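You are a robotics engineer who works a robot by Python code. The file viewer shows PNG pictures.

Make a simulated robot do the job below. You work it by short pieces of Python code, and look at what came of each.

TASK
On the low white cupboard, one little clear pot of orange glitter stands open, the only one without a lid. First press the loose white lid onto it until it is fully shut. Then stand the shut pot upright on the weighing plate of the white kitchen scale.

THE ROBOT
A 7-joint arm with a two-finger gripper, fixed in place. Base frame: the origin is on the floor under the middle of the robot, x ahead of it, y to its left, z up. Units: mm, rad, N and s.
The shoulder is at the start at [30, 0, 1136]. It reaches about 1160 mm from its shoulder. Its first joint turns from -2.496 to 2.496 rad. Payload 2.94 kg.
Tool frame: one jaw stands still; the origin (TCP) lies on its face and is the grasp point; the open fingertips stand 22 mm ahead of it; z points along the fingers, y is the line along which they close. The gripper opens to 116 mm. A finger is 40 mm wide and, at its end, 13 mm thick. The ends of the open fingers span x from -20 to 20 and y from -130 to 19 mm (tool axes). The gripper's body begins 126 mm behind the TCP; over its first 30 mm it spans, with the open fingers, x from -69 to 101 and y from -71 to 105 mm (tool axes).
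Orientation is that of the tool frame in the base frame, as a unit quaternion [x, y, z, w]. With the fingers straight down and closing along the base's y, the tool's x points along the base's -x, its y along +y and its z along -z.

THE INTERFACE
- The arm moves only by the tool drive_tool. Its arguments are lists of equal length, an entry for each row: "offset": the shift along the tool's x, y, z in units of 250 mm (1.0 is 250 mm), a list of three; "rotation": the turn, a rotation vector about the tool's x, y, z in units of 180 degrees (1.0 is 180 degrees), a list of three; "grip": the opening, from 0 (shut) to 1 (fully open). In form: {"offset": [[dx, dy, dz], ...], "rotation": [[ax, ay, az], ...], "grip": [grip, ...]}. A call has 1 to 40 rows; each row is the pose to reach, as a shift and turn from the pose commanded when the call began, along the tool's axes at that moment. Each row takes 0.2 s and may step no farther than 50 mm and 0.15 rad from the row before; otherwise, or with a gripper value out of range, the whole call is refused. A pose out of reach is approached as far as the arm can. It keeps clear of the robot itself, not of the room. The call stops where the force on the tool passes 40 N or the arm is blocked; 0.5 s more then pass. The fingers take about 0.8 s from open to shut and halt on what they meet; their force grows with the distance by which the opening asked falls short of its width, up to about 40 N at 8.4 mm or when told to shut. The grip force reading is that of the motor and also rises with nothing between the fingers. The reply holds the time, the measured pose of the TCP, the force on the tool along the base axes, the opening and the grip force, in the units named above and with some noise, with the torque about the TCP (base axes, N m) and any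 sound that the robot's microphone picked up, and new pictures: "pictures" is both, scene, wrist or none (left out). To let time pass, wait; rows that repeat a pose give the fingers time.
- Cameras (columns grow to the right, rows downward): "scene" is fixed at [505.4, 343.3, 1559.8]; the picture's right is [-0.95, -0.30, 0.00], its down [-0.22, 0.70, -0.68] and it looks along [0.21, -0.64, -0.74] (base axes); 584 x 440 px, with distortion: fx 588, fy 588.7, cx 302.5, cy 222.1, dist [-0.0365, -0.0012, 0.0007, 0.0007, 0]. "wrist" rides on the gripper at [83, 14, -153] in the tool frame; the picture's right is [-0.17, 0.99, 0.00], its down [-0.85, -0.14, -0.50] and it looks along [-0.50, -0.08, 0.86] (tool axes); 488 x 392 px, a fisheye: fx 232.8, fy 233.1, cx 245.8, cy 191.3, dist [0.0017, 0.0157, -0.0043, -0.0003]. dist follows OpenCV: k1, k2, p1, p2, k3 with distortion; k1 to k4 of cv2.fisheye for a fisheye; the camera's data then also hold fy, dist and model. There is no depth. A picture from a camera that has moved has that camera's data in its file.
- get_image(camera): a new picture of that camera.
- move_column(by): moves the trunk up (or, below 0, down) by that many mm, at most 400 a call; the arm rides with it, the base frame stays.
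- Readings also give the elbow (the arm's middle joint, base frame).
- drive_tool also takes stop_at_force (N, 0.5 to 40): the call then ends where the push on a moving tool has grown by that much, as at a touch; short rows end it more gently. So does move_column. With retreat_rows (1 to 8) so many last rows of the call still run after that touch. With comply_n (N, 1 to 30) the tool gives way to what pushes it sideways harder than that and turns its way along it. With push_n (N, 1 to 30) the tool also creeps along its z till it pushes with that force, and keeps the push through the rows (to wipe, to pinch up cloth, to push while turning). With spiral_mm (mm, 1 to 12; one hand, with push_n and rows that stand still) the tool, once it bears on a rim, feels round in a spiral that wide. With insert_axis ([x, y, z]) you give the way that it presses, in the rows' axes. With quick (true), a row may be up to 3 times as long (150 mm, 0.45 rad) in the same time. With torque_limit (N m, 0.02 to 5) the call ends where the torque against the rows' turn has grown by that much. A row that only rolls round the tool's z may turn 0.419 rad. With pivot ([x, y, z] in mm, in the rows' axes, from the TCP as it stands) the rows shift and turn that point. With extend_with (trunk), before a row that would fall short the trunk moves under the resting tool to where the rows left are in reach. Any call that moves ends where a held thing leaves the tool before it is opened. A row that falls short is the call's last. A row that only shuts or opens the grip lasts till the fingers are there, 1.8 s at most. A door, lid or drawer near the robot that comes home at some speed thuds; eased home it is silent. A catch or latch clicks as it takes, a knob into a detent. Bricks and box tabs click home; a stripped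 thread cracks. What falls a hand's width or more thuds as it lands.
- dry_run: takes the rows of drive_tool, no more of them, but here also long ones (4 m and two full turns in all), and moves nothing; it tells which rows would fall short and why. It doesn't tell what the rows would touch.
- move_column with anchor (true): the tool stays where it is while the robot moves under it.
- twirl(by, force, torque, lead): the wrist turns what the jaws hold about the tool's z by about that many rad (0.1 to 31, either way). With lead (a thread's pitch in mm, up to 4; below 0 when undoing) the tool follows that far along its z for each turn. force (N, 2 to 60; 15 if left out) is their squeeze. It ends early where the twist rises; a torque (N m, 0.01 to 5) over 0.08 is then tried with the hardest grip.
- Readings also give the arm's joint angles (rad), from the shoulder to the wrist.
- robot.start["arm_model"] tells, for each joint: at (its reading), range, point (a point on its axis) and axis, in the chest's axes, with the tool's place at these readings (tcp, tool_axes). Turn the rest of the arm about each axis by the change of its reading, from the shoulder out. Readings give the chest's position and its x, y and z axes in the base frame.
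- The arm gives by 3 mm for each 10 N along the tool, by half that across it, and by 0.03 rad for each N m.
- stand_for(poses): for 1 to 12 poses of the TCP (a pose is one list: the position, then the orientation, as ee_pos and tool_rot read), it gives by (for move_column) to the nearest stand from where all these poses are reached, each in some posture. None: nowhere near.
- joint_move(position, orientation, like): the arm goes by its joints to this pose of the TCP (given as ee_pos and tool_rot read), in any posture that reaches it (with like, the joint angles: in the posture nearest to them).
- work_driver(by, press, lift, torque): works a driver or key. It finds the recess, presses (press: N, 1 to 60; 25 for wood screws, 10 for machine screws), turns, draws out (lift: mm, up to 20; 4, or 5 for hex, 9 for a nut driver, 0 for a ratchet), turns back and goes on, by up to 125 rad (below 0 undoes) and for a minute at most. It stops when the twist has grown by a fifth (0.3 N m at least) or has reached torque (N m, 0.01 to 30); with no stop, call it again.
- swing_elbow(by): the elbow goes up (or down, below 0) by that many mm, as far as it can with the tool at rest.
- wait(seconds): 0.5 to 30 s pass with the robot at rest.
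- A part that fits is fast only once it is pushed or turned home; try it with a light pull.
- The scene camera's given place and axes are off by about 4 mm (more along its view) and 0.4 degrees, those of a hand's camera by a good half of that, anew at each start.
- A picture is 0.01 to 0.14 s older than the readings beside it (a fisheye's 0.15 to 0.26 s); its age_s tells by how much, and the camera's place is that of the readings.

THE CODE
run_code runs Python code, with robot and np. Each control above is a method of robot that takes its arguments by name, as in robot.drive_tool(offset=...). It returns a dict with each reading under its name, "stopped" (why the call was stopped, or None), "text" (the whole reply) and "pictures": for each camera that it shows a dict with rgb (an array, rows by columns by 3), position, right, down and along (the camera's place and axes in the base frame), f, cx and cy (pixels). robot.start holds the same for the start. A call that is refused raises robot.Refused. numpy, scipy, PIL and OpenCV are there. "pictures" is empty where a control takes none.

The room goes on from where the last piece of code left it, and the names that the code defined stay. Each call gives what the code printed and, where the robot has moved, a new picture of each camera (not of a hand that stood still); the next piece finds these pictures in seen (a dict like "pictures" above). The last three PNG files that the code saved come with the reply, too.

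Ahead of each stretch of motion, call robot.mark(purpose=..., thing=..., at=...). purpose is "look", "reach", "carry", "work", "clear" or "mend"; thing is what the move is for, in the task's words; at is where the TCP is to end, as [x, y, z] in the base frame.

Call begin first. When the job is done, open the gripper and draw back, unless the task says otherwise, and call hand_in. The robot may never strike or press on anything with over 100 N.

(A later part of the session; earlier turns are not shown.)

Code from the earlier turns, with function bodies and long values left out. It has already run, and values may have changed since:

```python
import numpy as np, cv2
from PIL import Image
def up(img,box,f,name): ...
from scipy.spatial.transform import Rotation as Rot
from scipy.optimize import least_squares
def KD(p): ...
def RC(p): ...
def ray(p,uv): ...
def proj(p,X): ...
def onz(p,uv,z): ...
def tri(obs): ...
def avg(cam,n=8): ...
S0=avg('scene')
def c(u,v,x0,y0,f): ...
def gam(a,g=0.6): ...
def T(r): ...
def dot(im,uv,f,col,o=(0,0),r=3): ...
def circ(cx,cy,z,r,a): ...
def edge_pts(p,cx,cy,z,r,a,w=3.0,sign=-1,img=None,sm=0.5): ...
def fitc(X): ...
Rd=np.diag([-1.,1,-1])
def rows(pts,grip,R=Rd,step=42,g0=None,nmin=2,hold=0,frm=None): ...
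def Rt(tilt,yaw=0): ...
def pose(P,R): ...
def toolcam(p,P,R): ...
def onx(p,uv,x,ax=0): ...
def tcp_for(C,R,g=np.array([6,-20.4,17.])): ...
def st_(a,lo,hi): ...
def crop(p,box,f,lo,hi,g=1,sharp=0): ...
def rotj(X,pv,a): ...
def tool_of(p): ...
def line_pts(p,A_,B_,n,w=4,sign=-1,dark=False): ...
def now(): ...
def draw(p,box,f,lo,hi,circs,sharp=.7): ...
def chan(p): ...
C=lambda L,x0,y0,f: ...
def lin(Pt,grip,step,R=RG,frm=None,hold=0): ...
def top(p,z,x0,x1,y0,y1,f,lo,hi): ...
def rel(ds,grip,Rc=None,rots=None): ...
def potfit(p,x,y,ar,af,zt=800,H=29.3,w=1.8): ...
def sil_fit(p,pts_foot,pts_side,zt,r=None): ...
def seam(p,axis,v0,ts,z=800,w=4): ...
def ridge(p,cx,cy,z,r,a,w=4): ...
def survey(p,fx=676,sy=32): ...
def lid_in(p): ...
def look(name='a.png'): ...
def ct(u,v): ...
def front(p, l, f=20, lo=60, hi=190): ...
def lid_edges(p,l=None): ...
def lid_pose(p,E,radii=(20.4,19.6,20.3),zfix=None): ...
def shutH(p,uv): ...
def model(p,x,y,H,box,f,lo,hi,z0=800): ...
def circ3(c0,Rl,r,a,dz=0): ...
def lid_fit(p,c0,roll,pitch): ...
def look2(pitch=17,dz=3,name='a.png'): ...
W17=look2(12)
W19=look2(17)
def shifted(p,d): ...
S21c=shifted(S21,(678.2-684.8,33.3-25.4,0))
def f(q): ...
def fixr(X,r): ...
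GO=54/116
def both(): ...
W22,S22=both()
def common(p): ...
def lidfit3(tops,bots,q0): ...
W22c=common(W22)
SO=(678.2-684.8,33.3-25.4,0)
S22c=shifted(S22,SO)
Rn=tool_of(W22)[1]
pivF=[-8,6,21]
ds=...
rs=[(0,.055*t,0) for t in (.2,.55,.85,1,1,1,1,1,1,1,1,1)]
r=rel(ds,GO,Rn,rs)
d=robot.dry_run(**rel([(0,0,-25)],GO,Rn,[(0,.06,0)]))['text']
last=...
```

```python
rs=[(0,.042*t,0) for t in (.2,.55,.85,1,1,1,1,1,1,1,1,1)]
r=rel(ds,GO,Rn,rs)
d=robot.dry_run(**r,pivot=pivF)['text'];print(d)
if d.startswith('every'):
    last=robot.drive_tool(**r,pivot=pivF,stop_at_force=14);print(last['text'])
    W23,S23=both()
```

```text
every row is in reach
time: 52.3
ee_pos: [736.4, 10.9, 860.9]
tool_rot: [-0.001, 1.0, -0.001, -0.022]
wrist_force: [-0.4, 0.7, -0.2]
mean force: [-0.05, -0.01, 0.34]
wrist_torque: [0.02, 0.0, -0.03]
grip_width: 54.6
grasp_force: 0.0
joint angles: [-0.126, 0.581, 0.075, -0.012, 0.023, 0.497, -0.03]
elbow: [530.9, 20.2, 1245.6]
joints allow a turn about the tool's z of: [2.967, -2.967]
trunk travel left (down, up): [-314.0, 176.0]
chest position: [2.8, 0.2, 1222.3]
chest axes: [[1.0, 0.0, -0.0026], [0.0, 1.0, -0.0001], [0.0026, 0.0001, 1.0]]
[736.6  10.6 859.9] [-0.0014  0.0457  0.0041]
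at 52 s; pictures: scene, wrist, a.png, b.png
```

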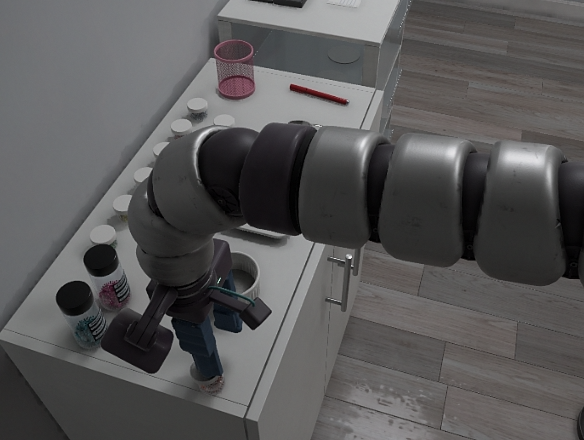

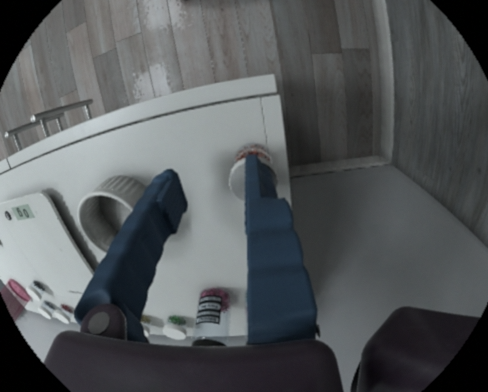

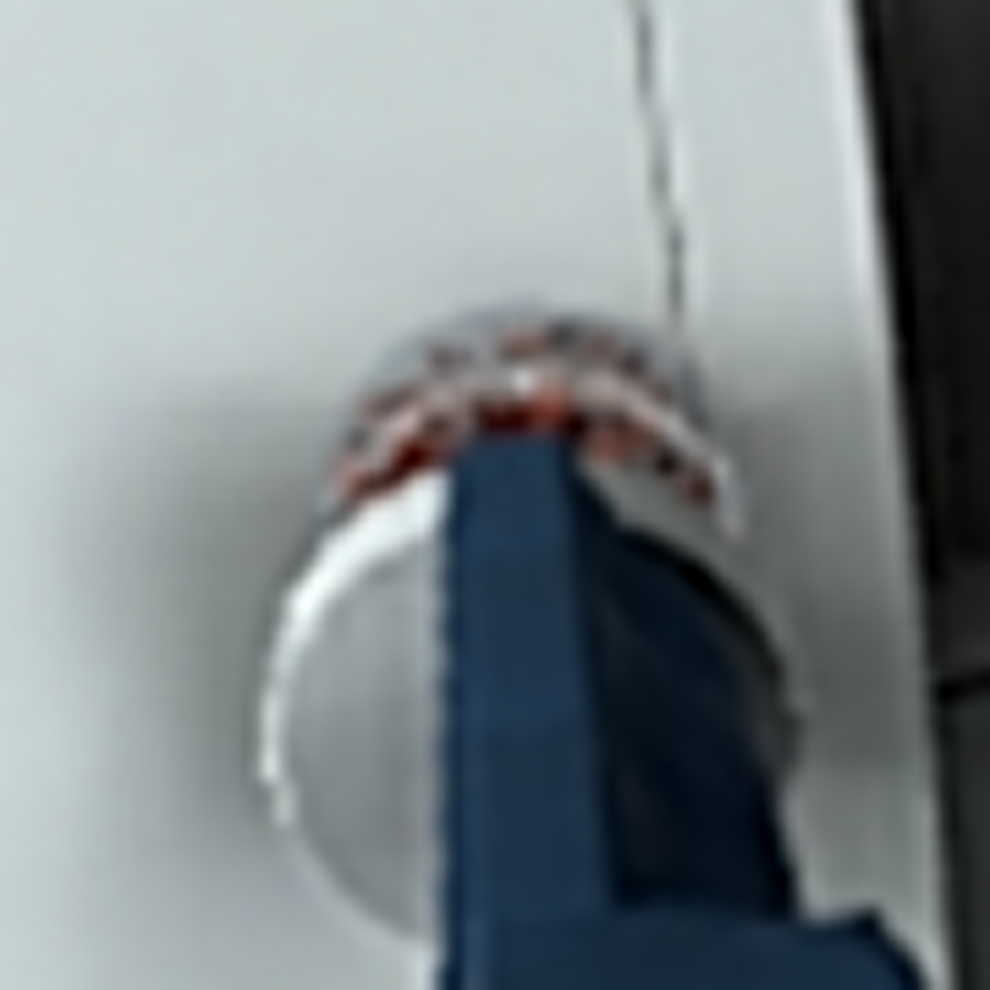

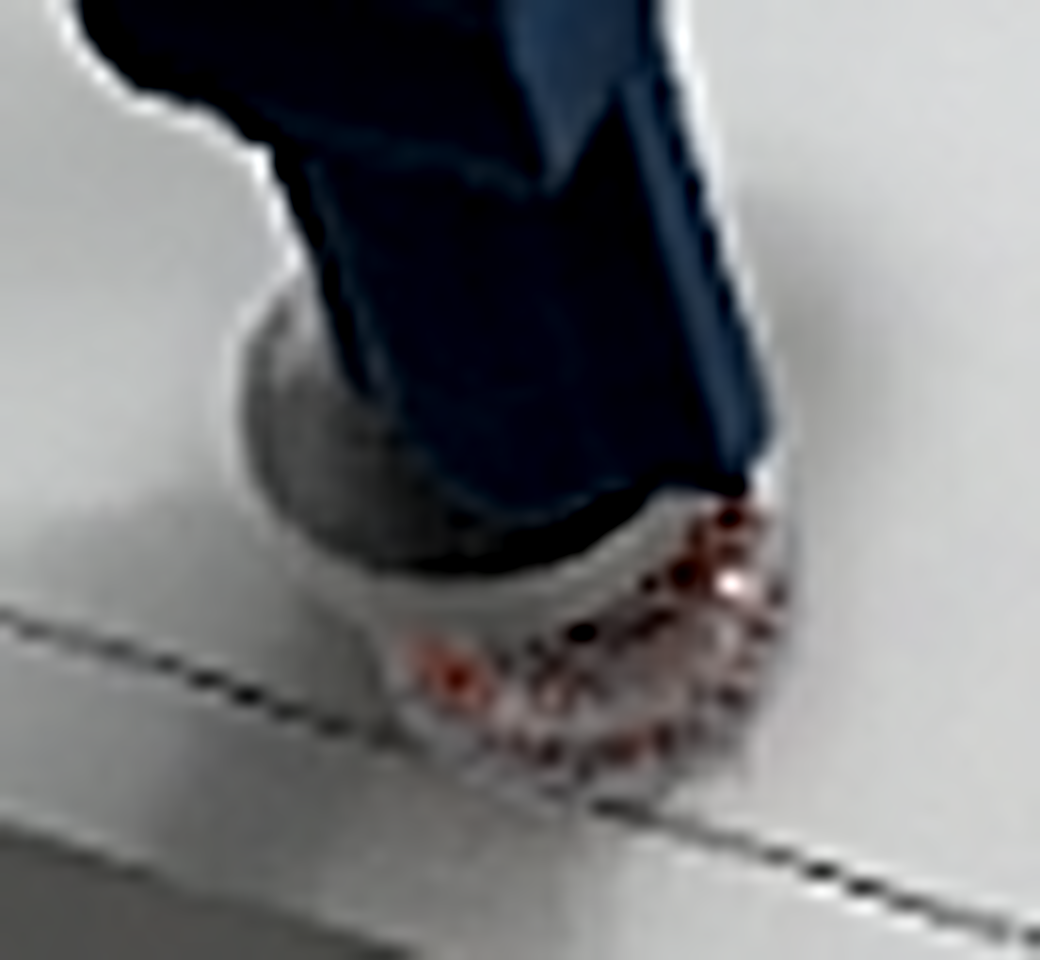

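```python
W23c=common(W23);S23c=shifted(S23,SO)
q=lidfit3({'w':(W23c,C([(425,530),(355,568),(300,640),(277,730),(288,820),(340,895),(415,940),(650,528),(720,570),(778,640),(802,720),(792,770)],205,115,11)),
's':(S23c,C([(298,268),(258,315),(238,400),(250,480),(290,540),(370,575),(460,580),(540,565),(600,535),(645,500)],175,345,16))},
{'w':C([(305,560),(350,512),(400,482),(435,467),(610,463),(665,480),(715,512)],205,115,11),'s':C([(450,640),(520,635),(600,605),(660,555),(700,505)],175,345,16)},[746,17,838,0,.05])
def shift_px(a,b,box):
    x0,y0,x1,y1=box;ga=(a['f32'][...,0]-.6*a['f32'][...,2]);gb=(b['f32'][...,0]-.6*b['f32'][...,2])
    return ga,gb
for p,uv in ((S21c,(700,572)),(S22c,(698,572)),(S23c,(735,585))): print(onz(p,c(*uv,175,345,16),803))
print(onz(shifted(S0,SO),c(703,622,180,352,22),803))
print('pot22',fixr(onz(W22c,C([(365,365),(420,305),(480,278),(540,272),(610,285),(680,335)],205,115,11),800),18.7))
print('pot23',fixr(onz(W23c,C([(365,395),(420,335),(480,312),(545,303),(615,318),(690,375)],205,115,11),800),18.7))
```

```text
677.1 32.7
[745.37  16.48 839.53] [-0.6  3.9] 0.4 mouth [744.77  16.39 830.8 ] near edge [725.42  16.48 840.91]
[731.73649374  11.6887795  803.        ]
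[731.90397005  11.74294964 803.        ]
[728.31676653  11.89343702 803.        ]
[741.15389261  13.95101046 803.        ]
pot22 [743.54  18.4 ]
pot23 [740.32  17.94]
at 52 s; pictures: none, as the robot has not moved
```

```python
Rn=tool_of(W23)[1]
ds=[(-.15*i,.02*i,-1.5*i) for i in range(1,7)]+[(-.9-.25*i,.12+.05*i,-9) for i in range(1,11)]
ds+=[ds[-1]]*2
r=rel(ds,GO,Rn)
d=robot.dry_run(**r)['text'];print(d)
if d.startswith('every'):
    last=robot.drive_tool(**r,stop_at_force=34);print(last['text'])
    W24,S24=both()
```

```text
every row is in reach
time: 56.1
ee_pos: [735.3, 11.1, 859.7]
tool_rot: [-0.001, 1.0, 0.0, -0.02]
wrist_force: [2.5, -1.2, 18.1]
mean force: [2.0, -0.66, 18.36]
wrist_torque: [0.02, -0.01, 0.02]
grip_width: 54.6
grasp_force: 0.1
joint angles: [-0.126, 0.574, 0.075, 0.0, 0.023, 0.485, -0.03]
elbow: [533.0, 16.3, 1247.3]
joints allow a turn about the tool's z of: [2.967, -2.967]
trunk travel left (down, up): [-314.0, 176.0]
chest position: [1.8, -0.2, 1223.4]
chest axes: [[1.0, 0.0, -0.0015], [0.0, 1.0, 0.0], [0.0015, 0.0, 1.0]]
[735.   11.7 858.7] [-0.0004  0.0378  0.0035]
at 56 s; pictures: scene, wrist, a.png, b.png
```

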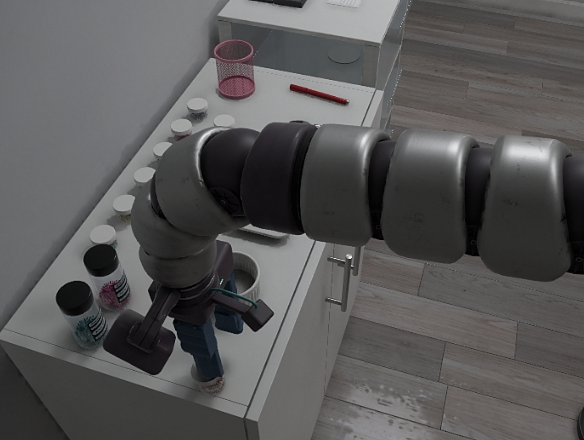

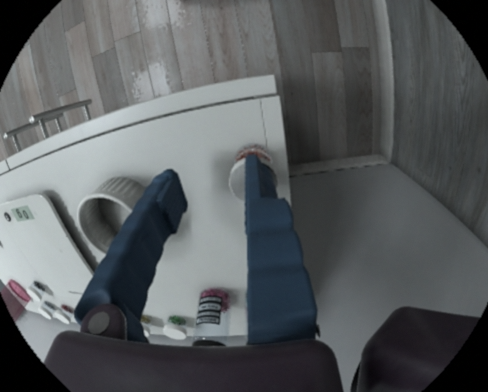

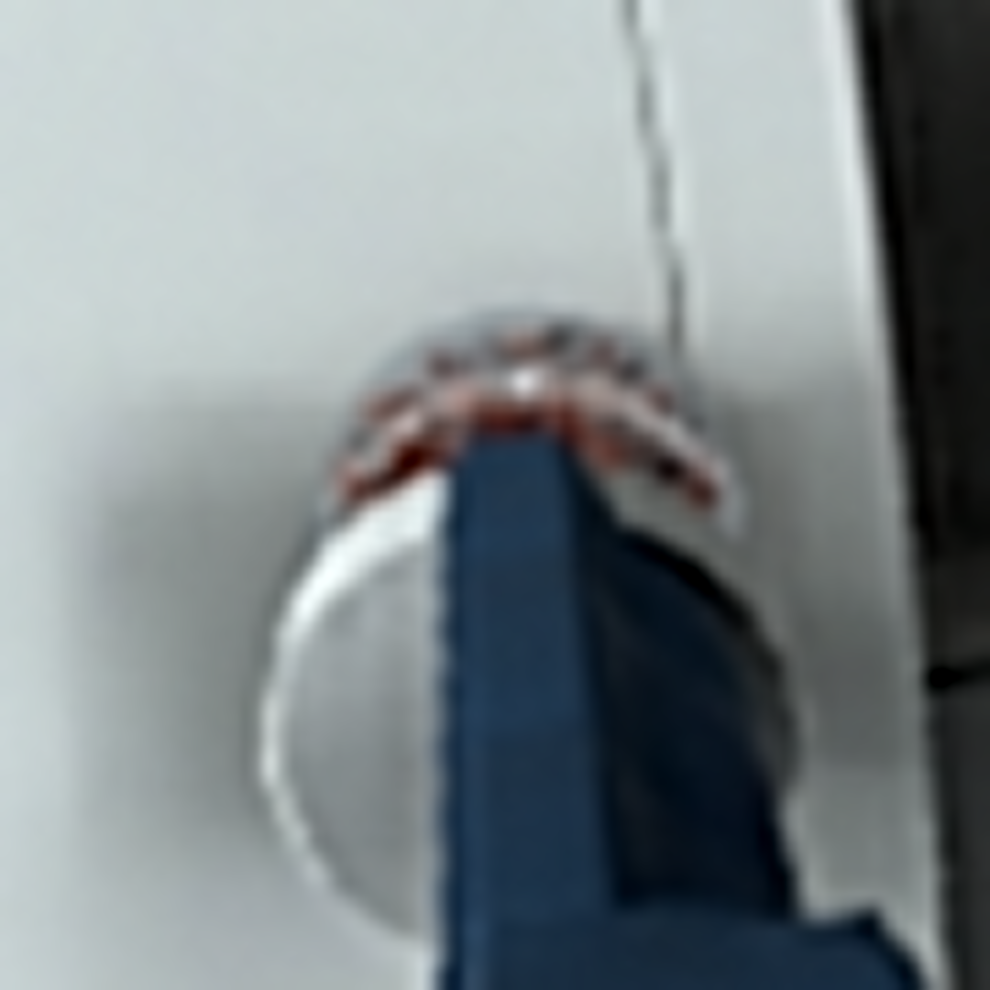

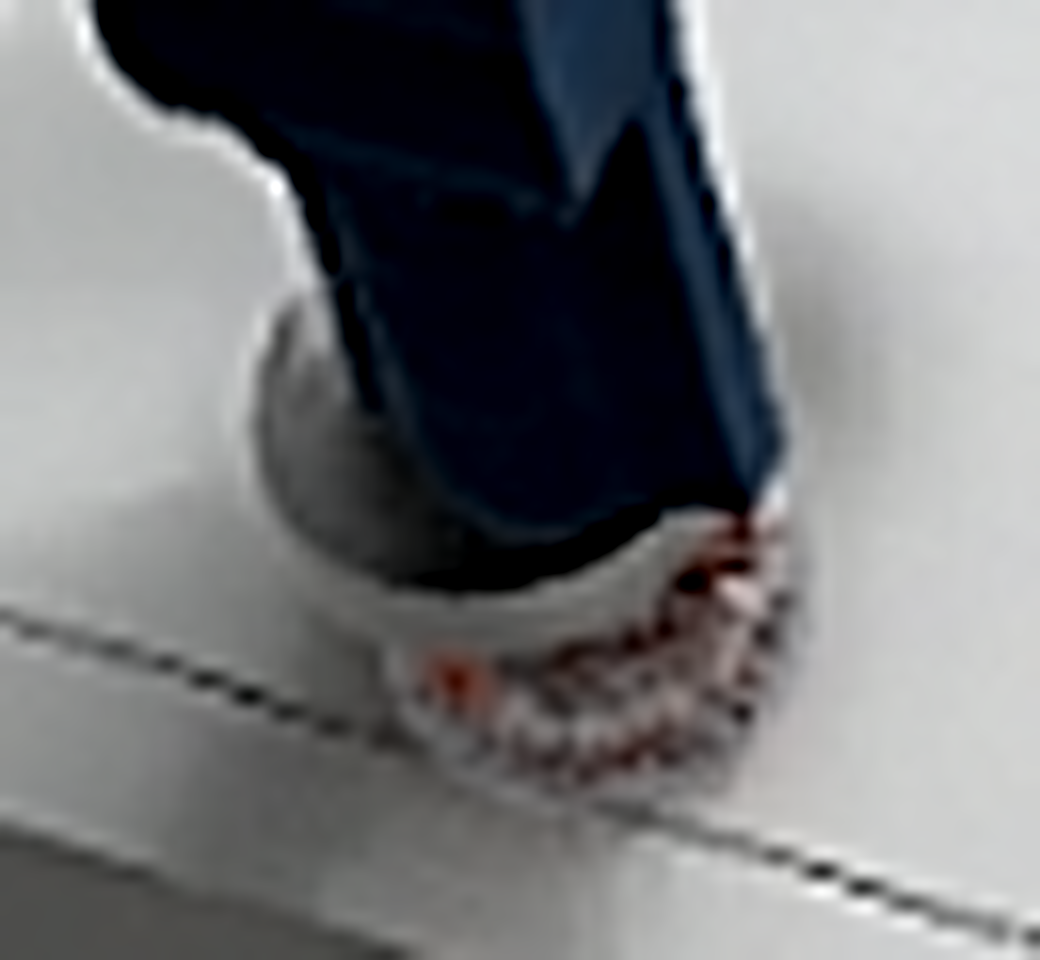

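```python
robot.mark(purpose='mend',thing='loose white lid on the pot of orange glitter',at=[744,40,843])
Pn,Rn=tool_of(W24)
rv=Rot.from_matrix(Rt(1.5)@(Rot.from_rotvec([-.0014,.0457,.004]).as_matrix()@Rd).T).as_rotvec()
ds=[(.5,0,3),(1.3,-.1,7),(1.8,-.2,10.5),(2.5,-.2,14),(3.5,0,18),(5,2,22),(7,9,24.5),(9,18,25),(10.5,26,23.5),(11,29.5,20),(11,30,17)]
w=[0,0,0,.08,.25,.45,.65,.82,.94,1,1]
last=robot.drive_tool(**rel(ds,GO,Rn,[rv*t for t in w]));print(last['text'])
W25=avg('wrist',24);S25=avg('scene',24);print(tool_of(W25)[0],Rot.from_matrix(tool_of(W25)[1]@Rd.T).as_rotvec());survey(W25)
Image.fromarray(crop(W25,(170,115,260,205),11,20,190,1,1)).save('a.png')
Image.fromarray(crop(S25,(175,345,240,405),16,25,160,.9,.5)).save('b.png')
```

```text
time: 58.7
ee_pos: [744.7, 40.5, 868.0]
tool_rot: [0.002, 1.0, 0.001, 0.012]
wrist_force: [0.5, -0.2, -0.7]
wrist_torque: [0.0, 0.03, -0.01]
grip_width: 54.6
grasp_force: 0.0
joint angles: [-0.155, 0.539, 0.068, 0.056, 0.01, 0.426, 0.019]
elbow: [528.4, 36.9, 1272.2]
joints allow a turn about the tool's z of: [2.967, -3.142]
trunk travel left (down, up): [-314.0, 176.0]
chest position: [3.0, 0.5, 1222.4]
chest axes: [[1.0, 0.0, -0.0027], [0.0, 1.0, -0.0002], [0.0027, 0.0002, 1.0]]
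[745.64964587  40.56238304 866.95542992] [ 0.00278322 -0.02583839 -0.00542182]
front 678.7 side 32.9 ramekin z 843.77 [ 772.41 -141.1    43.16]
at 59 s; pictures: scene, wrist, a.png, b.png
```

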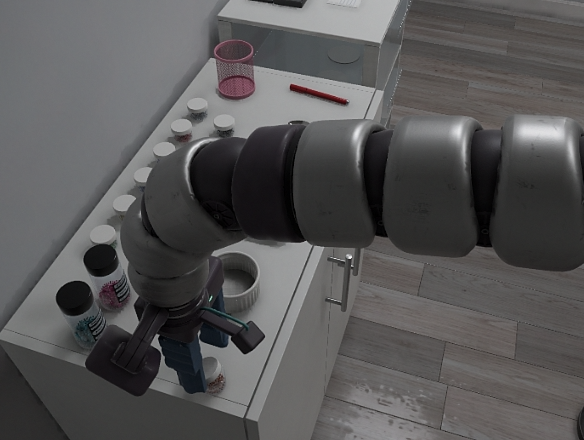

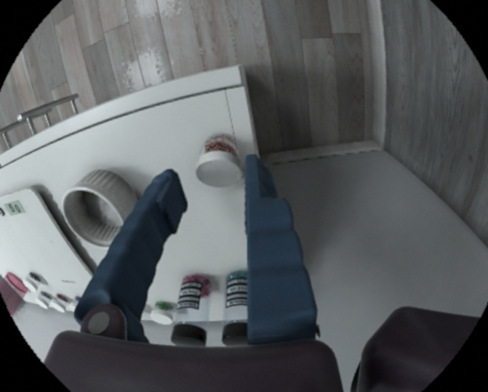

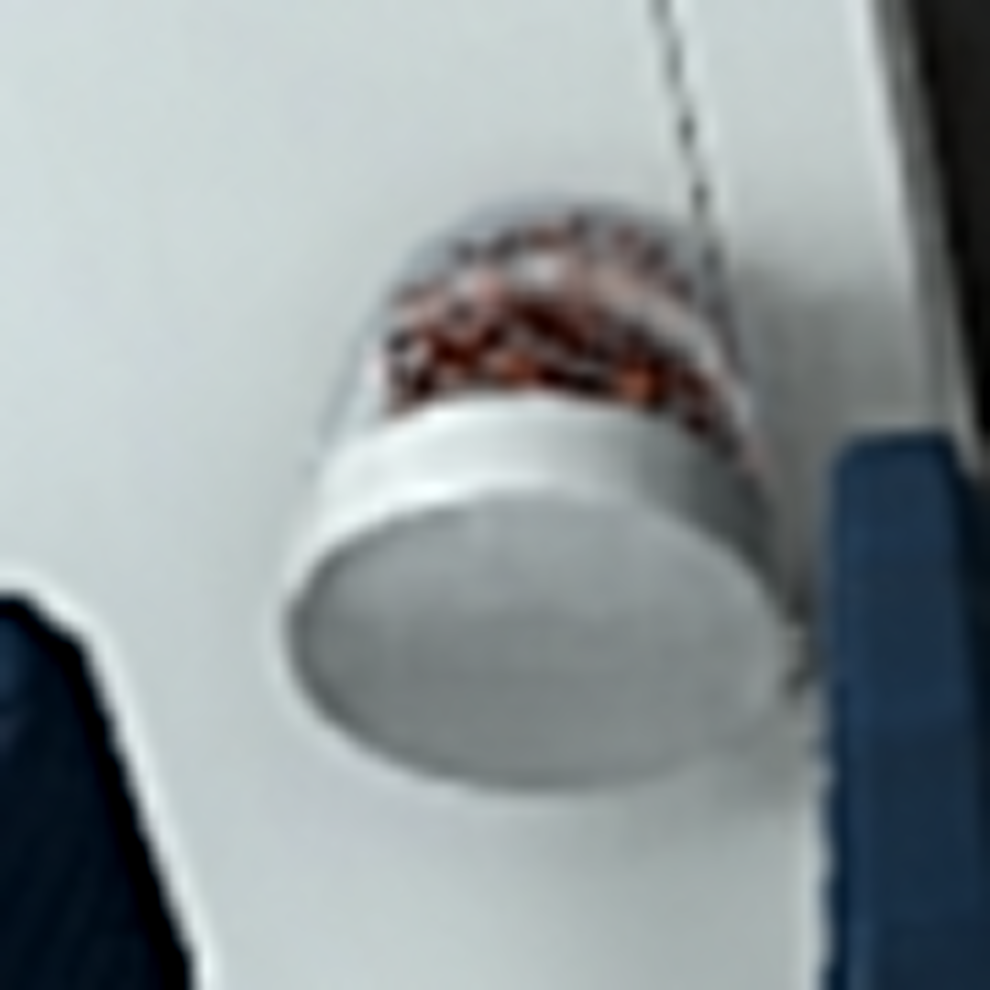

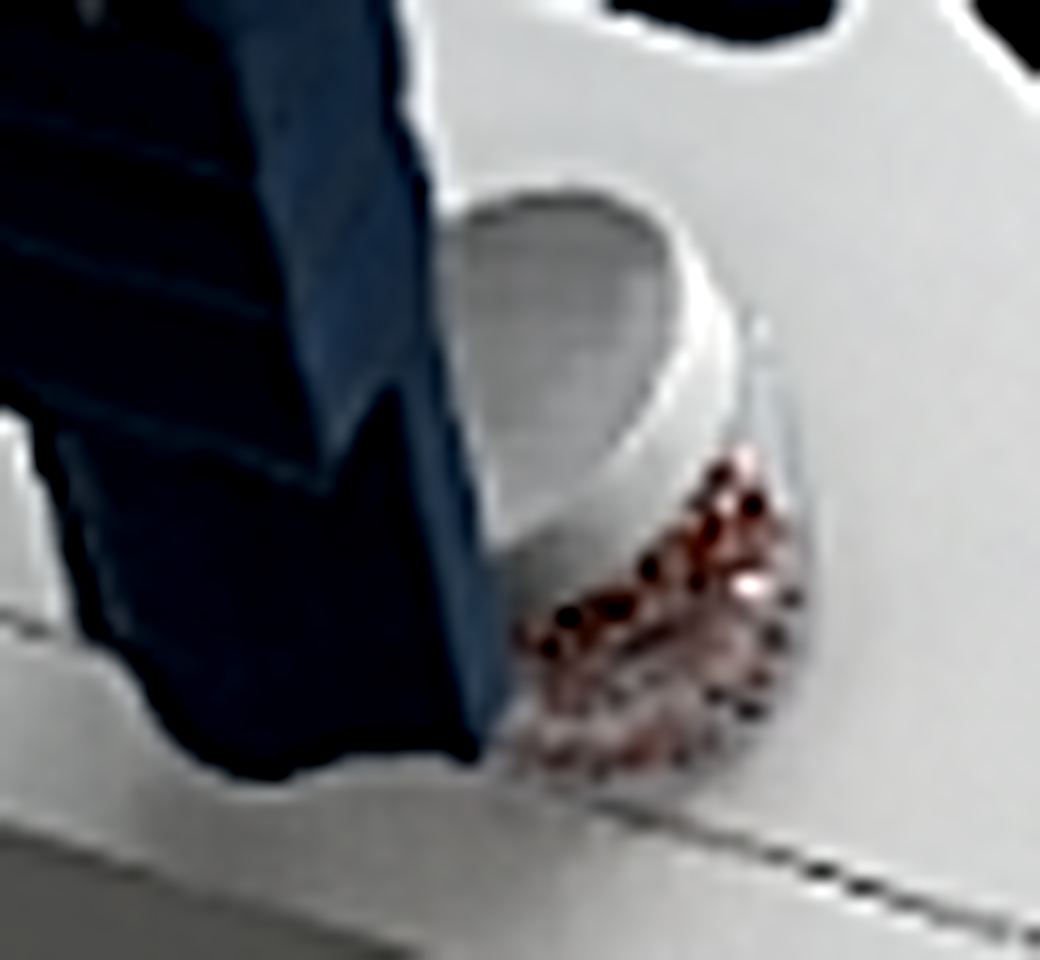

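```python
W25c=common(shifted(W25,(0,0,.8)));S25c=shifted(S25,SO)
q25=lidfit3({'w':(W25c,C([(283,635),(300,695),(355,752),(440,783),(540,793),(650,778),(735,738),(778,680),(765,600),(700,535),(610,495),(520,486),(420,505),(335,555)],170,115,11)),
's':(S25c,C([(450,215),(505,190),(570,182),(630,195),(672,238),(688,300),(672,375),(632,440),(570,500),(505,542)],175,345,16))},
{'w':C([(340,450),(400,415),(470,396),(540,393),(620,405),(690,438),(745,480)],170,115,11),'s':C([(530,615),(610,575),(680,510),(722,445),(740,370)],175,345,16)},[746,17,838,0,.4])
print('pot w',fixr(onz(W25c,C([(385,290),(440,228),(500,202),(565,195),(635,203),(700,240)],170,115,11),800),18.7))
print('pot s',fixr(onz(S25c,C([(818,590),(802,680),(755,750),(690,793),(520,785)],175,345,16),800),18.7),onz(S25c,c(748,583,175,345,16),803)[:2]+[11.95,4.95])
print(tool_of(W25c)[0])
# offsets in the hooked states, for the play between lid and pot
for n,p,uv,zt in (('17',W17,[(343,272),(395,268),(500,235)],-.9),('19',W19,[(343,250),(400,248),(505,213)],.5)):
    L=lid_fit(p,lid_in(p)+[0,0,3],0,17);Rl=Rot.from_rotvec(np.radians([*L[1],0])).as_matrix()
    print(n,L[0]-Rl[:,2]*8.75-np.r_[onz(p,C(uv,183,112,13),802.3+zt).mean(0)[:2]+[14.6,1.2],800+zt])
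```

```text
678.8 32.8
[746.04  16.49 838.06] [ 2.2 25.2] 0.29 mouth [742.32  16.81 830.15] near edge [727.95  16.33 846.58]
pot w [738.2   17.73]
pot s [738.55  16.03] [739.25437955  16.31460831]
[745.04964587  41.06238304 867.75542992]
17 [ 1.39474091 -0.32979467 27.47580592]
19 [ 1.3751138  -0.41123818 29.61181766]
at 59 s; pictures: none, as the robot has not moved
```

```python
Rn=tool_of(W25)[1]
ds=[(-.2,-.2,-2.5),(-.6,-.7,-7.5),(-1.1,-1.4,-13),(-1.4,-2.3,-16.5),(-1.5,-3.,-17.8)]+[(-1.5,-3.3,-17.8)]*6
gs=np.array([54,54,54,54,50,46,42,38.5,35,35,35])/116
last=robot.drive_tool(**rel(ds,gs,Rn));print(last['text'])
def both2(box=(175,120,265,210)):
    w=avg('wrist',24);s_=avg('scene',24);print(tool_of(w)[0].round(1),Rot.from_matrix(tool_of(w)[1]@Rd.T).as_rotvec().round(4));survey(w)
    Image.fromarray(crop(w,box,11,20,190,1,1)).save('a.png')
    Image.fromarray(crop(s_,(175,345,240,405),16,25,160,.9,.5)).save('b.png');return w,s_
W26,S26=both2()
```

```text
time: 62.0
ee_pos: [742.7, 38.7, 849.1]
tool_rot: [0.002, 1.0, 0.003, 0.013]
wrist_force: [0.2, 0.2, 0.1]
mean force: [-0.01, 0.08, -0.03]
wrist_torque: [-0.01, 0.01, 0.01]
grip_width: 41.0
grasp_force: 24.1
joint angles: [-0.147, 0.546, 0.066, 0.059, 0.017, 0.412, 0.012]
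elbow: [530.5, 31.8, 1258.1]
joints allow a turn about the tool's z of: [2.967, -3.142]
trunk travel left (down, up): [-314.0, 176.0]
chest position: [2.9, 0.5, 1222.4]
chest axes: [[1.0, 0.0, -0.0026], [0.0, 1.0, -0.0002], [0.0026, 0.0002, 1.0]]
[741.9  37.7 849.6] [ 0.0059 -0.0257 -0.0041]
front 677.4 side 32.650000000000006 ramekin z 845.25 [ 771.27 -141.35   42.98]
at 62 s; pictures: scene, wrist, a.png, b.png
```

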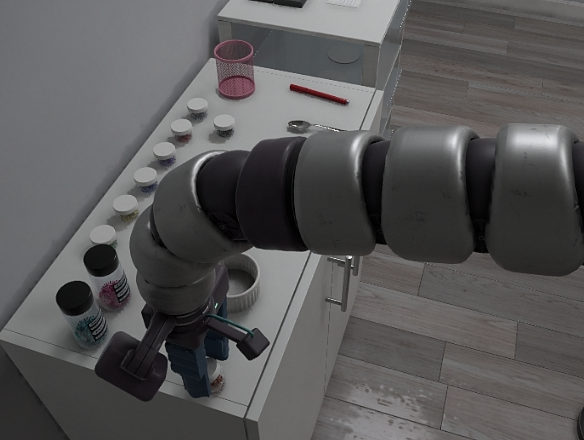

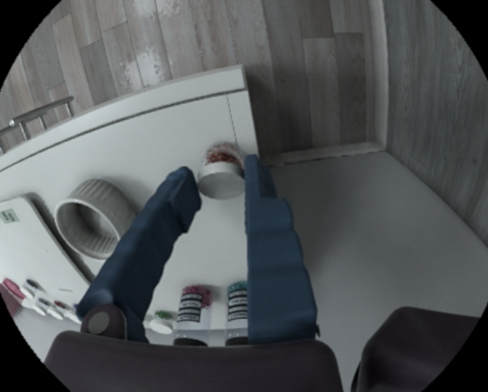

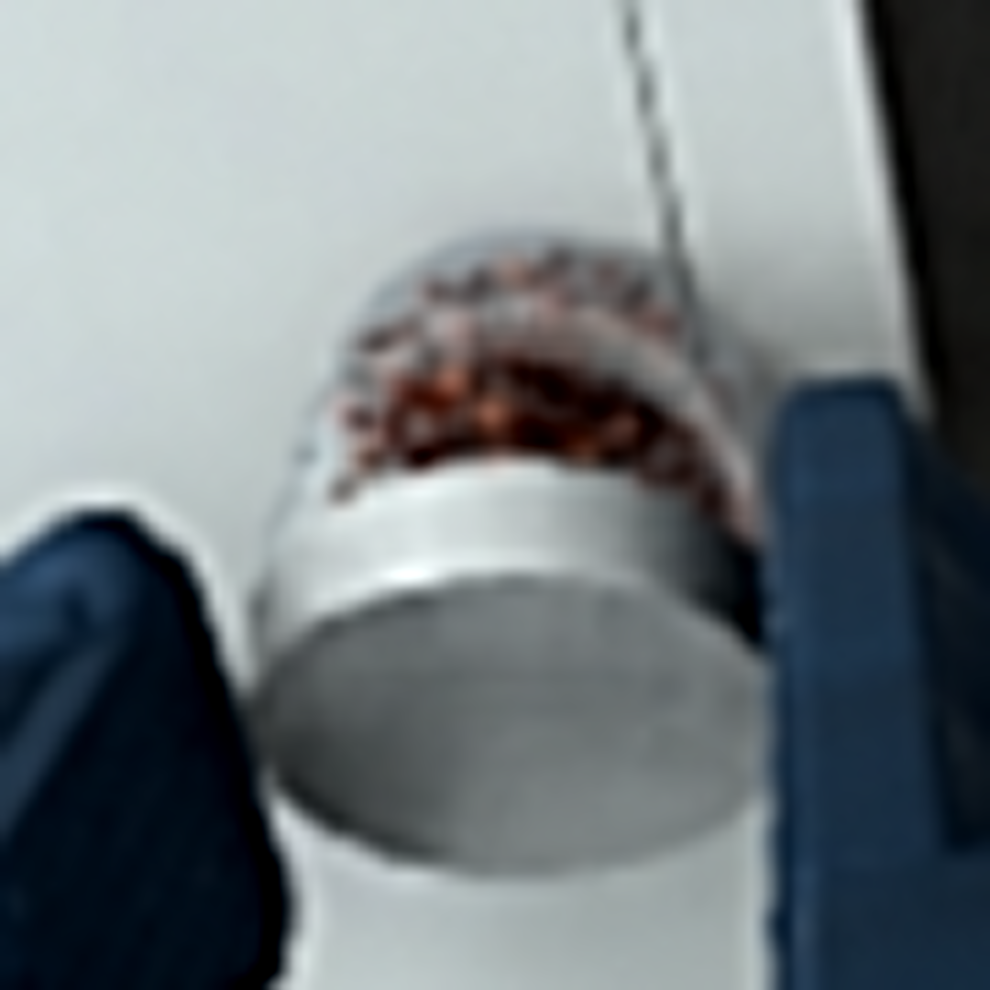

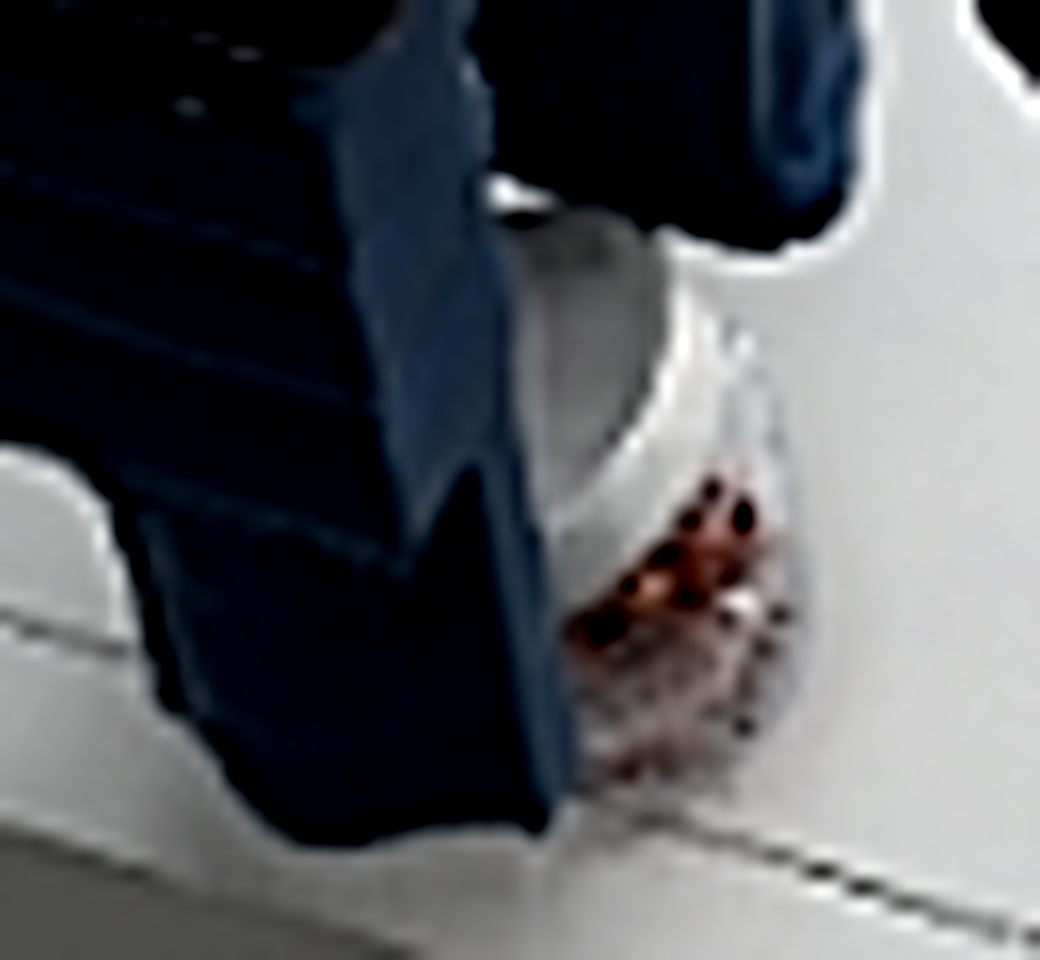

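```python
W26c=common(shifted(W26,(0,0,.2)))
L=lid_fit(W26c,onz(W26c,c(520,725,175,120,11),838),1,25);print(L)
Rl=Rot.from_rotvec(np.radians([*L[1],0])).as_matrix();mouth=L[0]-Rl[:,2]*8.75;print('mouth',mouth)
print('pot',fixr(onz(W26c,C([(345,335),(400,265),(465,237),(535,228),(610,240),(665,265),(745,345)],175,120,11),800),18.7),onz(shifted(S26,SO),c(737,602,175,345,16),803)[:2]+[11.5,5.3])
Lc=(L[0]-W26c['position'])@RC(W26c);Nc=Rl[:,2]@RC(W26c)
Pn,Rn=tool_of(W26c);pivM=((mouth-Pn)@Rn);print(pivM)
```

```text
677.4 32.6
(array([746.55,  18.05, 838.  ]), array([ 2.54, 24.6 ]), np.float64(0.978), np.float64(0.35))
mouth [742.90875094  18.42596637 830.05251898]
pot [738.84  18.94] [739.01167739  18.64305799]
[  0.2562535  -20.1379268   19.62581156]
at 62 s; pictures: none, as the robot has not moved
```

```python
robot.mark(purpose='mend',thing='loose white lid onto the pot of orange glitter',at=[727,39,842])
G=31/116
t=np.arange(1,9)/8;u=3*t**2-2*t**3
ds=[(0,0,.7)]+[(-2.2*a,.3*a,1.3) for a in u]+[(-2.2,.3,1.3)]*2
rs=[(0,0,0)]+[(-.02*a,-.305*a,0) for a in u]+[(-.02,-.305,0)]*2
last=robot.drive_tool(**rel(ds,G,Rn,rs),pivot=pivM.tolist());print(last['text'])
def look3(pitch,box=(185,115,260,205)):
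    p=avg('wrist',24);s_=avg('scene',16);print(tool_of(p)[0].round(1),Rot.from_matrix(tool_of(p)[1]@Rd.T).as_rotvec().round(4))
    fx,sy,zr=survey(p);dz=zr-845.6;pc=shifted(p,(678.2-(fx-.33*dz),33.3-sy,-dz))
    L=lid_fit(pc,lid_in(pc),0,pitch);Rl=Rot.from_rotvec(np.radians([*L[1],0])).as_matrix()
    print('lid',L,'mouth',(L[0]-Rl[:,2]*8.75).round(2),'by hand',lid_in(pc).round(2),(RC(p)@Nc).round(3))
    Image.fromarray(crop(p,box,12,30,190,1,1)).save('a.png')
    Image.fromarray(crop(s_,(175,345,240,405),16,25,160,.9,.5)).save('b.png');return pc,s_
W27,S27=look3(7)
```

```text
time: 64.4
ee_pos: [733.8, 38.4, 850.5]
tool_rot: [0.001, 0.986, -0.006, 0.168]
wrist_force: [-0.3, 0.3, 1.0]
mean force: [-0.15, 0.03, -0.06]
wrist_torque: [0.0, -0.02, 0.03]
grip_width: 40.8
grasp_force: 38.5
joint angles: [-0.169, 0.438, 0.082, 0.284, -0.161, 0.117, 0.147]
elbow: [495.1, 35.5, 1321.0]
joints allow a turn about the tool's z of: [3.316, -3.491]
trunk travel left (down, up): [-314.0, 176.0]
chest position: [2.6, 0.5, 1222.4]
chest axes: [[1.0, 0.0, -0.0024], [0.0, 1.0, -0.0002], [0.0024, 0.0002, 1.0]]
[734.8  39.5 849.7] [-0.0132 -0.337  -0.0029]
front 678.0 side 32.95 ramekin z 845.49 [ 772.17 -141.05   42.79]
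lid (array([741.97,  19.31, 840.17]), array([1.53, 7.03]), np.float64(0.978), np.float64(0.55)) mouth [740.9   19.54 831.49] by hand [742.19  19.24 840.17] [ 0.118 -0.024  0.993]
at 64 s; pictures: scene, wrist, a.png, b.png
```

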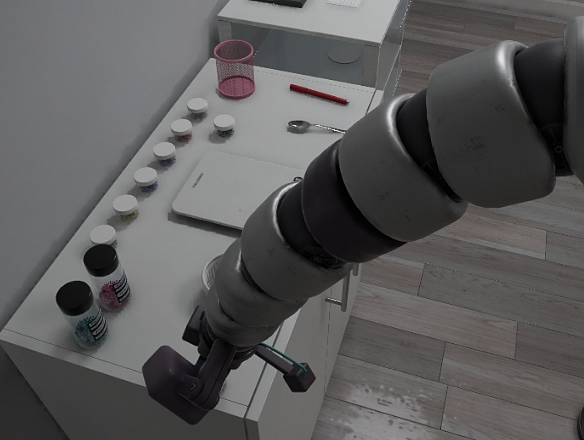

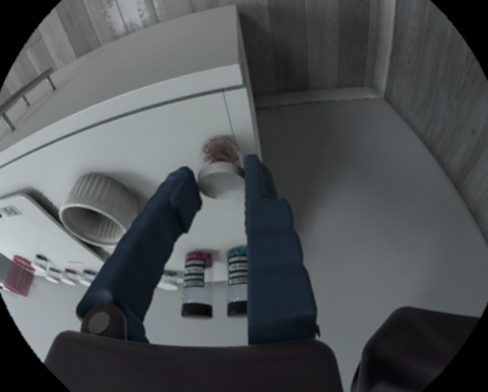

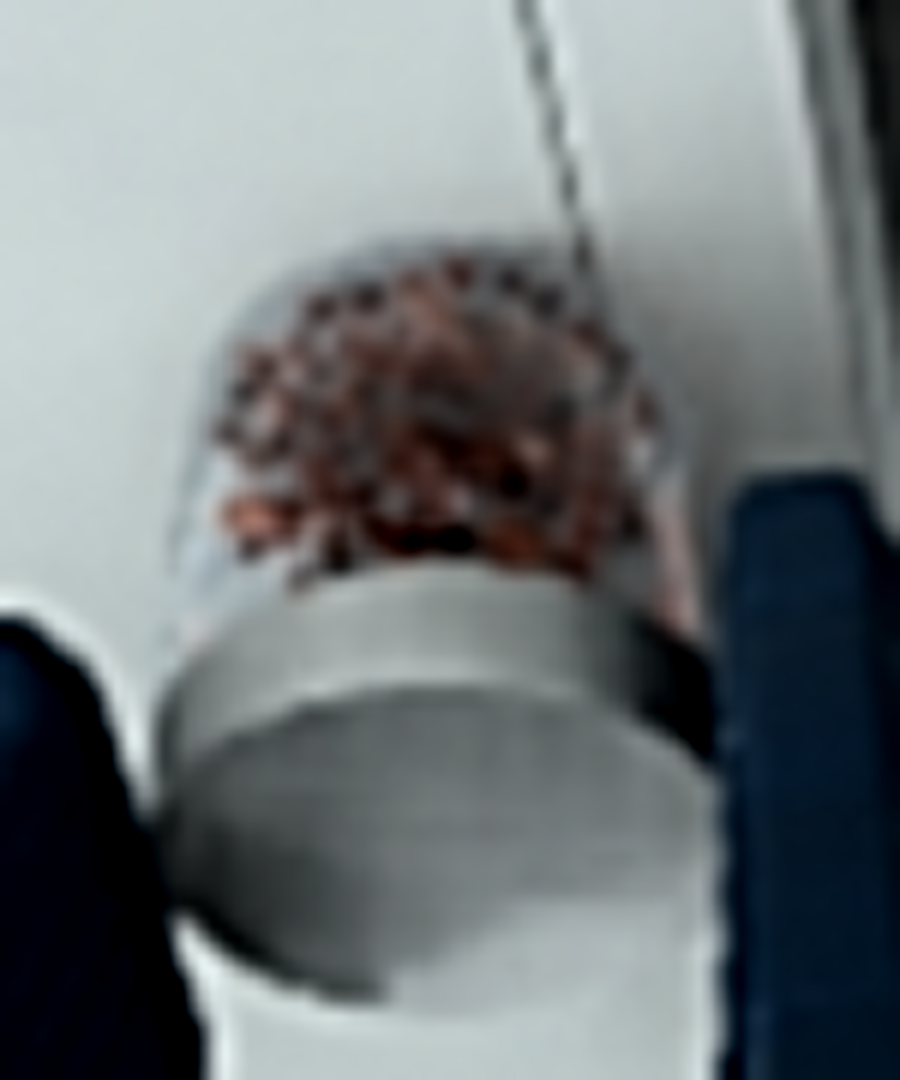

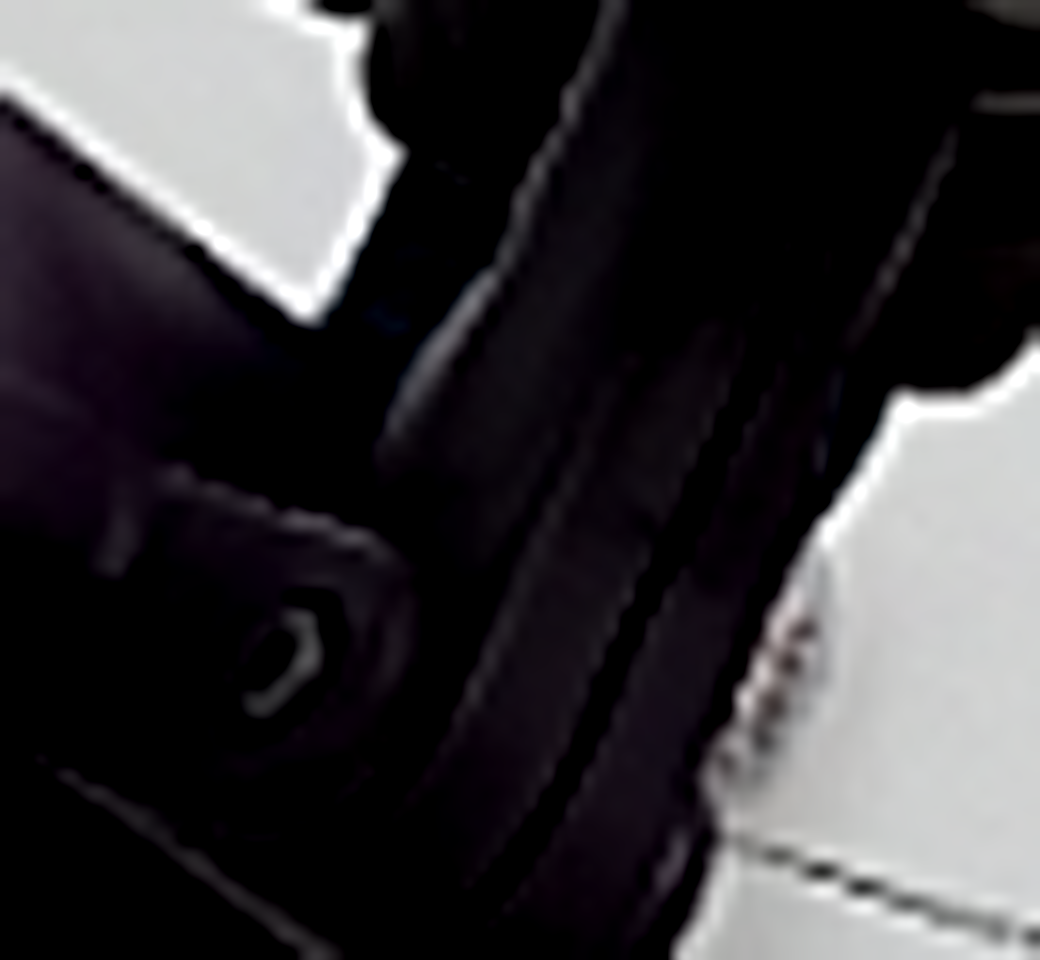

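```python
def potpos(p,d=None,f=None,sd=None,box=(185,115,12)):
    if d: print('dots',(onz(p,C(d,*box),802.3).mean(0)[:2]+[14.6,1.2]).round(2))
    if f: print('outline',sil_fit(p,C(f,*box),C(sd,*box),800,18.8)[0][:2])
potpos(W27,[(320,305),(370,296),(458,272)],[(225,325),(280,272),(350,243),(430,233),(510,238),(560,255)],[(192,420),(172,520),(160,620),(685,440),(700,560)])
print(onz(shifted(S27,SO),c(838,620,175,345,16),806),onz(shifted(S26,SO),c(803,600,175,345,16),806))
```

```text
dots [736.42  19.69]
outline [704.36  28.58]
[717.54311265  13.55120696 806.        ] [721.18772268  12.73070135 806.        ]
at 64 s; pictures: none, as the robot has not moved
```

```python
Rn=tool_of(W27)[1]
xs=np.array([.4,1.2,2.2,3.2,4.1,4.9,5.6,6.2,6.7,7.0,7.0,7.0])
u=np.clip(xs/3,0,1)
ds=[(-x,.1*a,-.8*a) for x,a in zip(xs,u)]
rs=[(-.021*a,0,0) for a in u]
last=robot.drive_tool(**rel(ds,G,Rn,rs),pivot=pivM.tolist());print(last['text'])
W28,S28=look3(7)
```

```text
time: 66.9
ee_pos: [727.3, 39.3, 848.7]
tool_rot: [-0.001, 0.986, -0.018, 0.168]
wrist_force: [0.2, -0.3, 1.2]
mean force: [-0.22, -0.22, 0.04]
wrist_torque: [-0.01, -0.01, -0.01]
grip_width: 40.8
grasp_force: 38.1
joint angles: [-0.166, 0.435, 0.068, 0.293, -0.241, 0.112, 0.241]
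elbow: [493.6, 41.0, 1319.5]
joints allow a turn about the tool's z of: [3.316, -3.491]
trunk travel left (down, up): [-314.0, 176.0]
chest position: [2.6, 0.5, 1222.4]
chest axes: [[1.0, 0.0, -0.0024], [0.0, 1.0, -0.0002], [0.0024, 0.0002, 1.0]]
[729.2  39.9 848.9] [-0.0359 -0.3353  0.0015]
front 678.7 side 33.0 ramekin z 845.49 [ 773.7  -141.     43.27]
lid (array([735.54,  19.4 , 839.82]), array([0.08, 7.07]), np.float64(0.976), np.float64(0.49)) mouth [734.46  19.41 831.14] by hand [735.79  19.35 839.82] [ 0.12  -0.001  0.993]
at 67 s; pictures: scene, wrist, a.png, b.png
```

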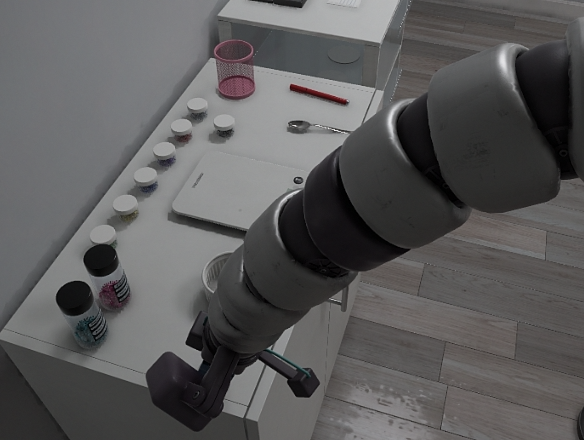

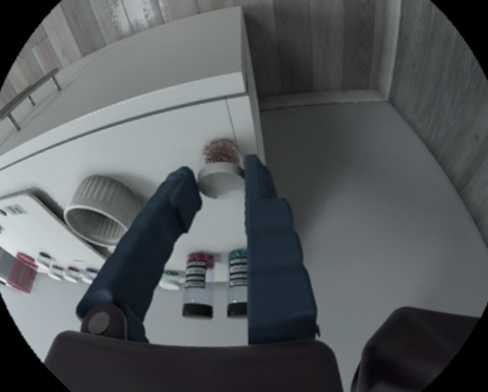

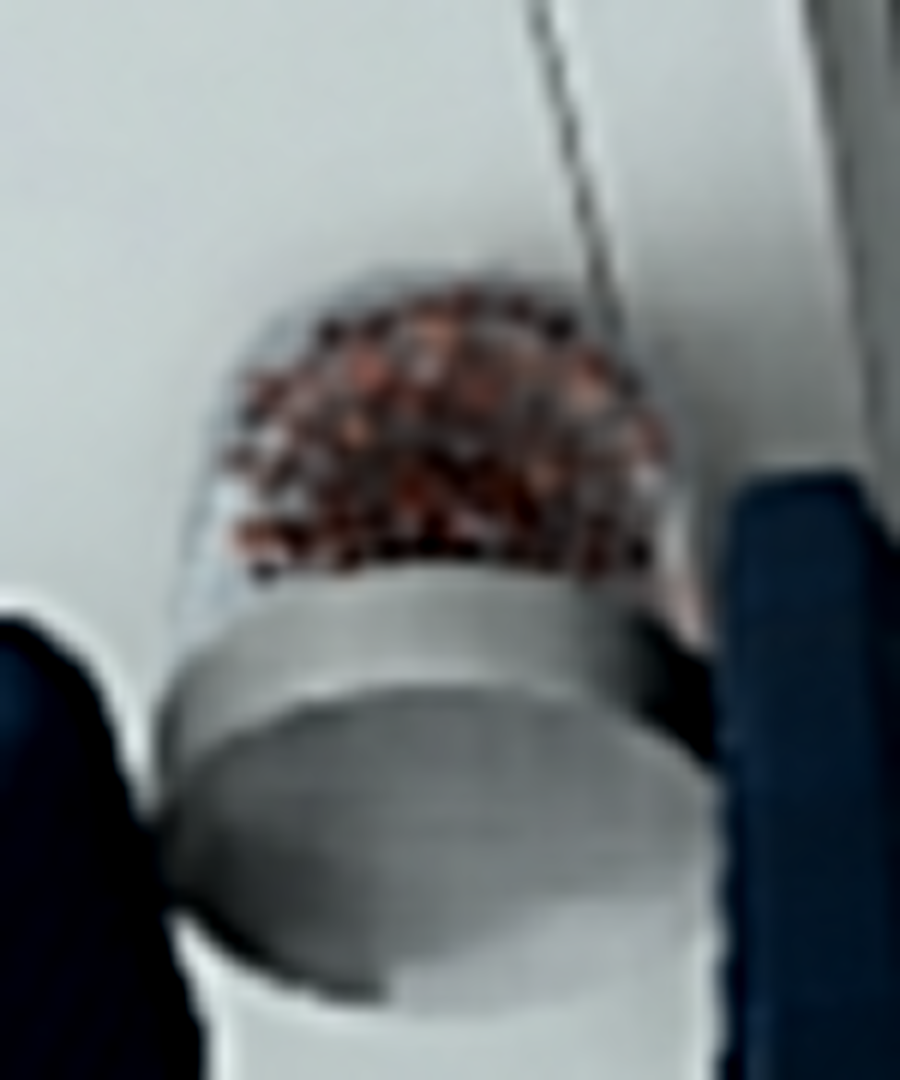

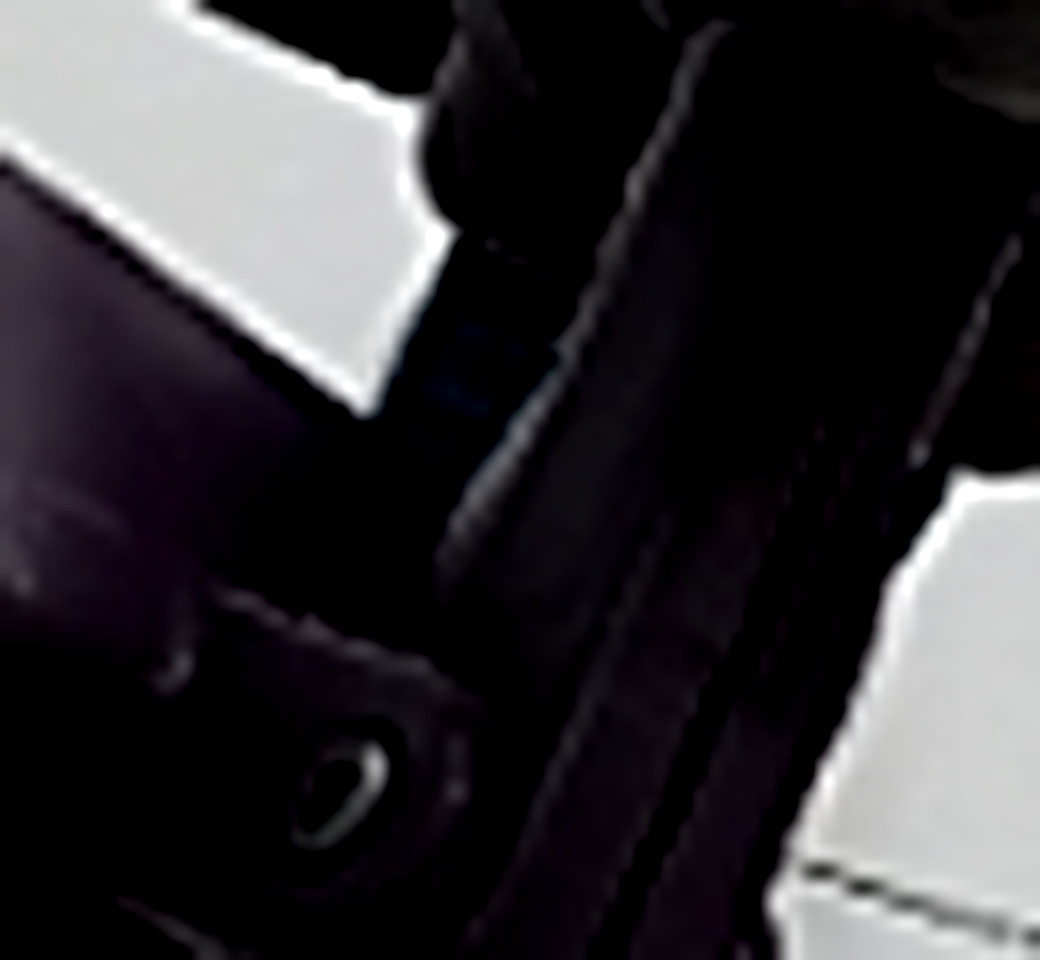

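```python
potpos(W28,[(332,332),(378,324),(467,300)])
print(fixr(onz(W28,C([(238,352),(290,302),(360,274),(440,263),(520,268),(570,285)],185,115,12),800),18.7))
print(fixr(onz(W27,C([(225,325),(280,272),(350,243),(430,233),(510,238),(560,255)],185,115,12),800),18.7))
```

```text
dots [732.34  19.07]
[733.26  18.63]
[737.17  19.02]
at 67 s; pictures: none, as the robot has not moved
```

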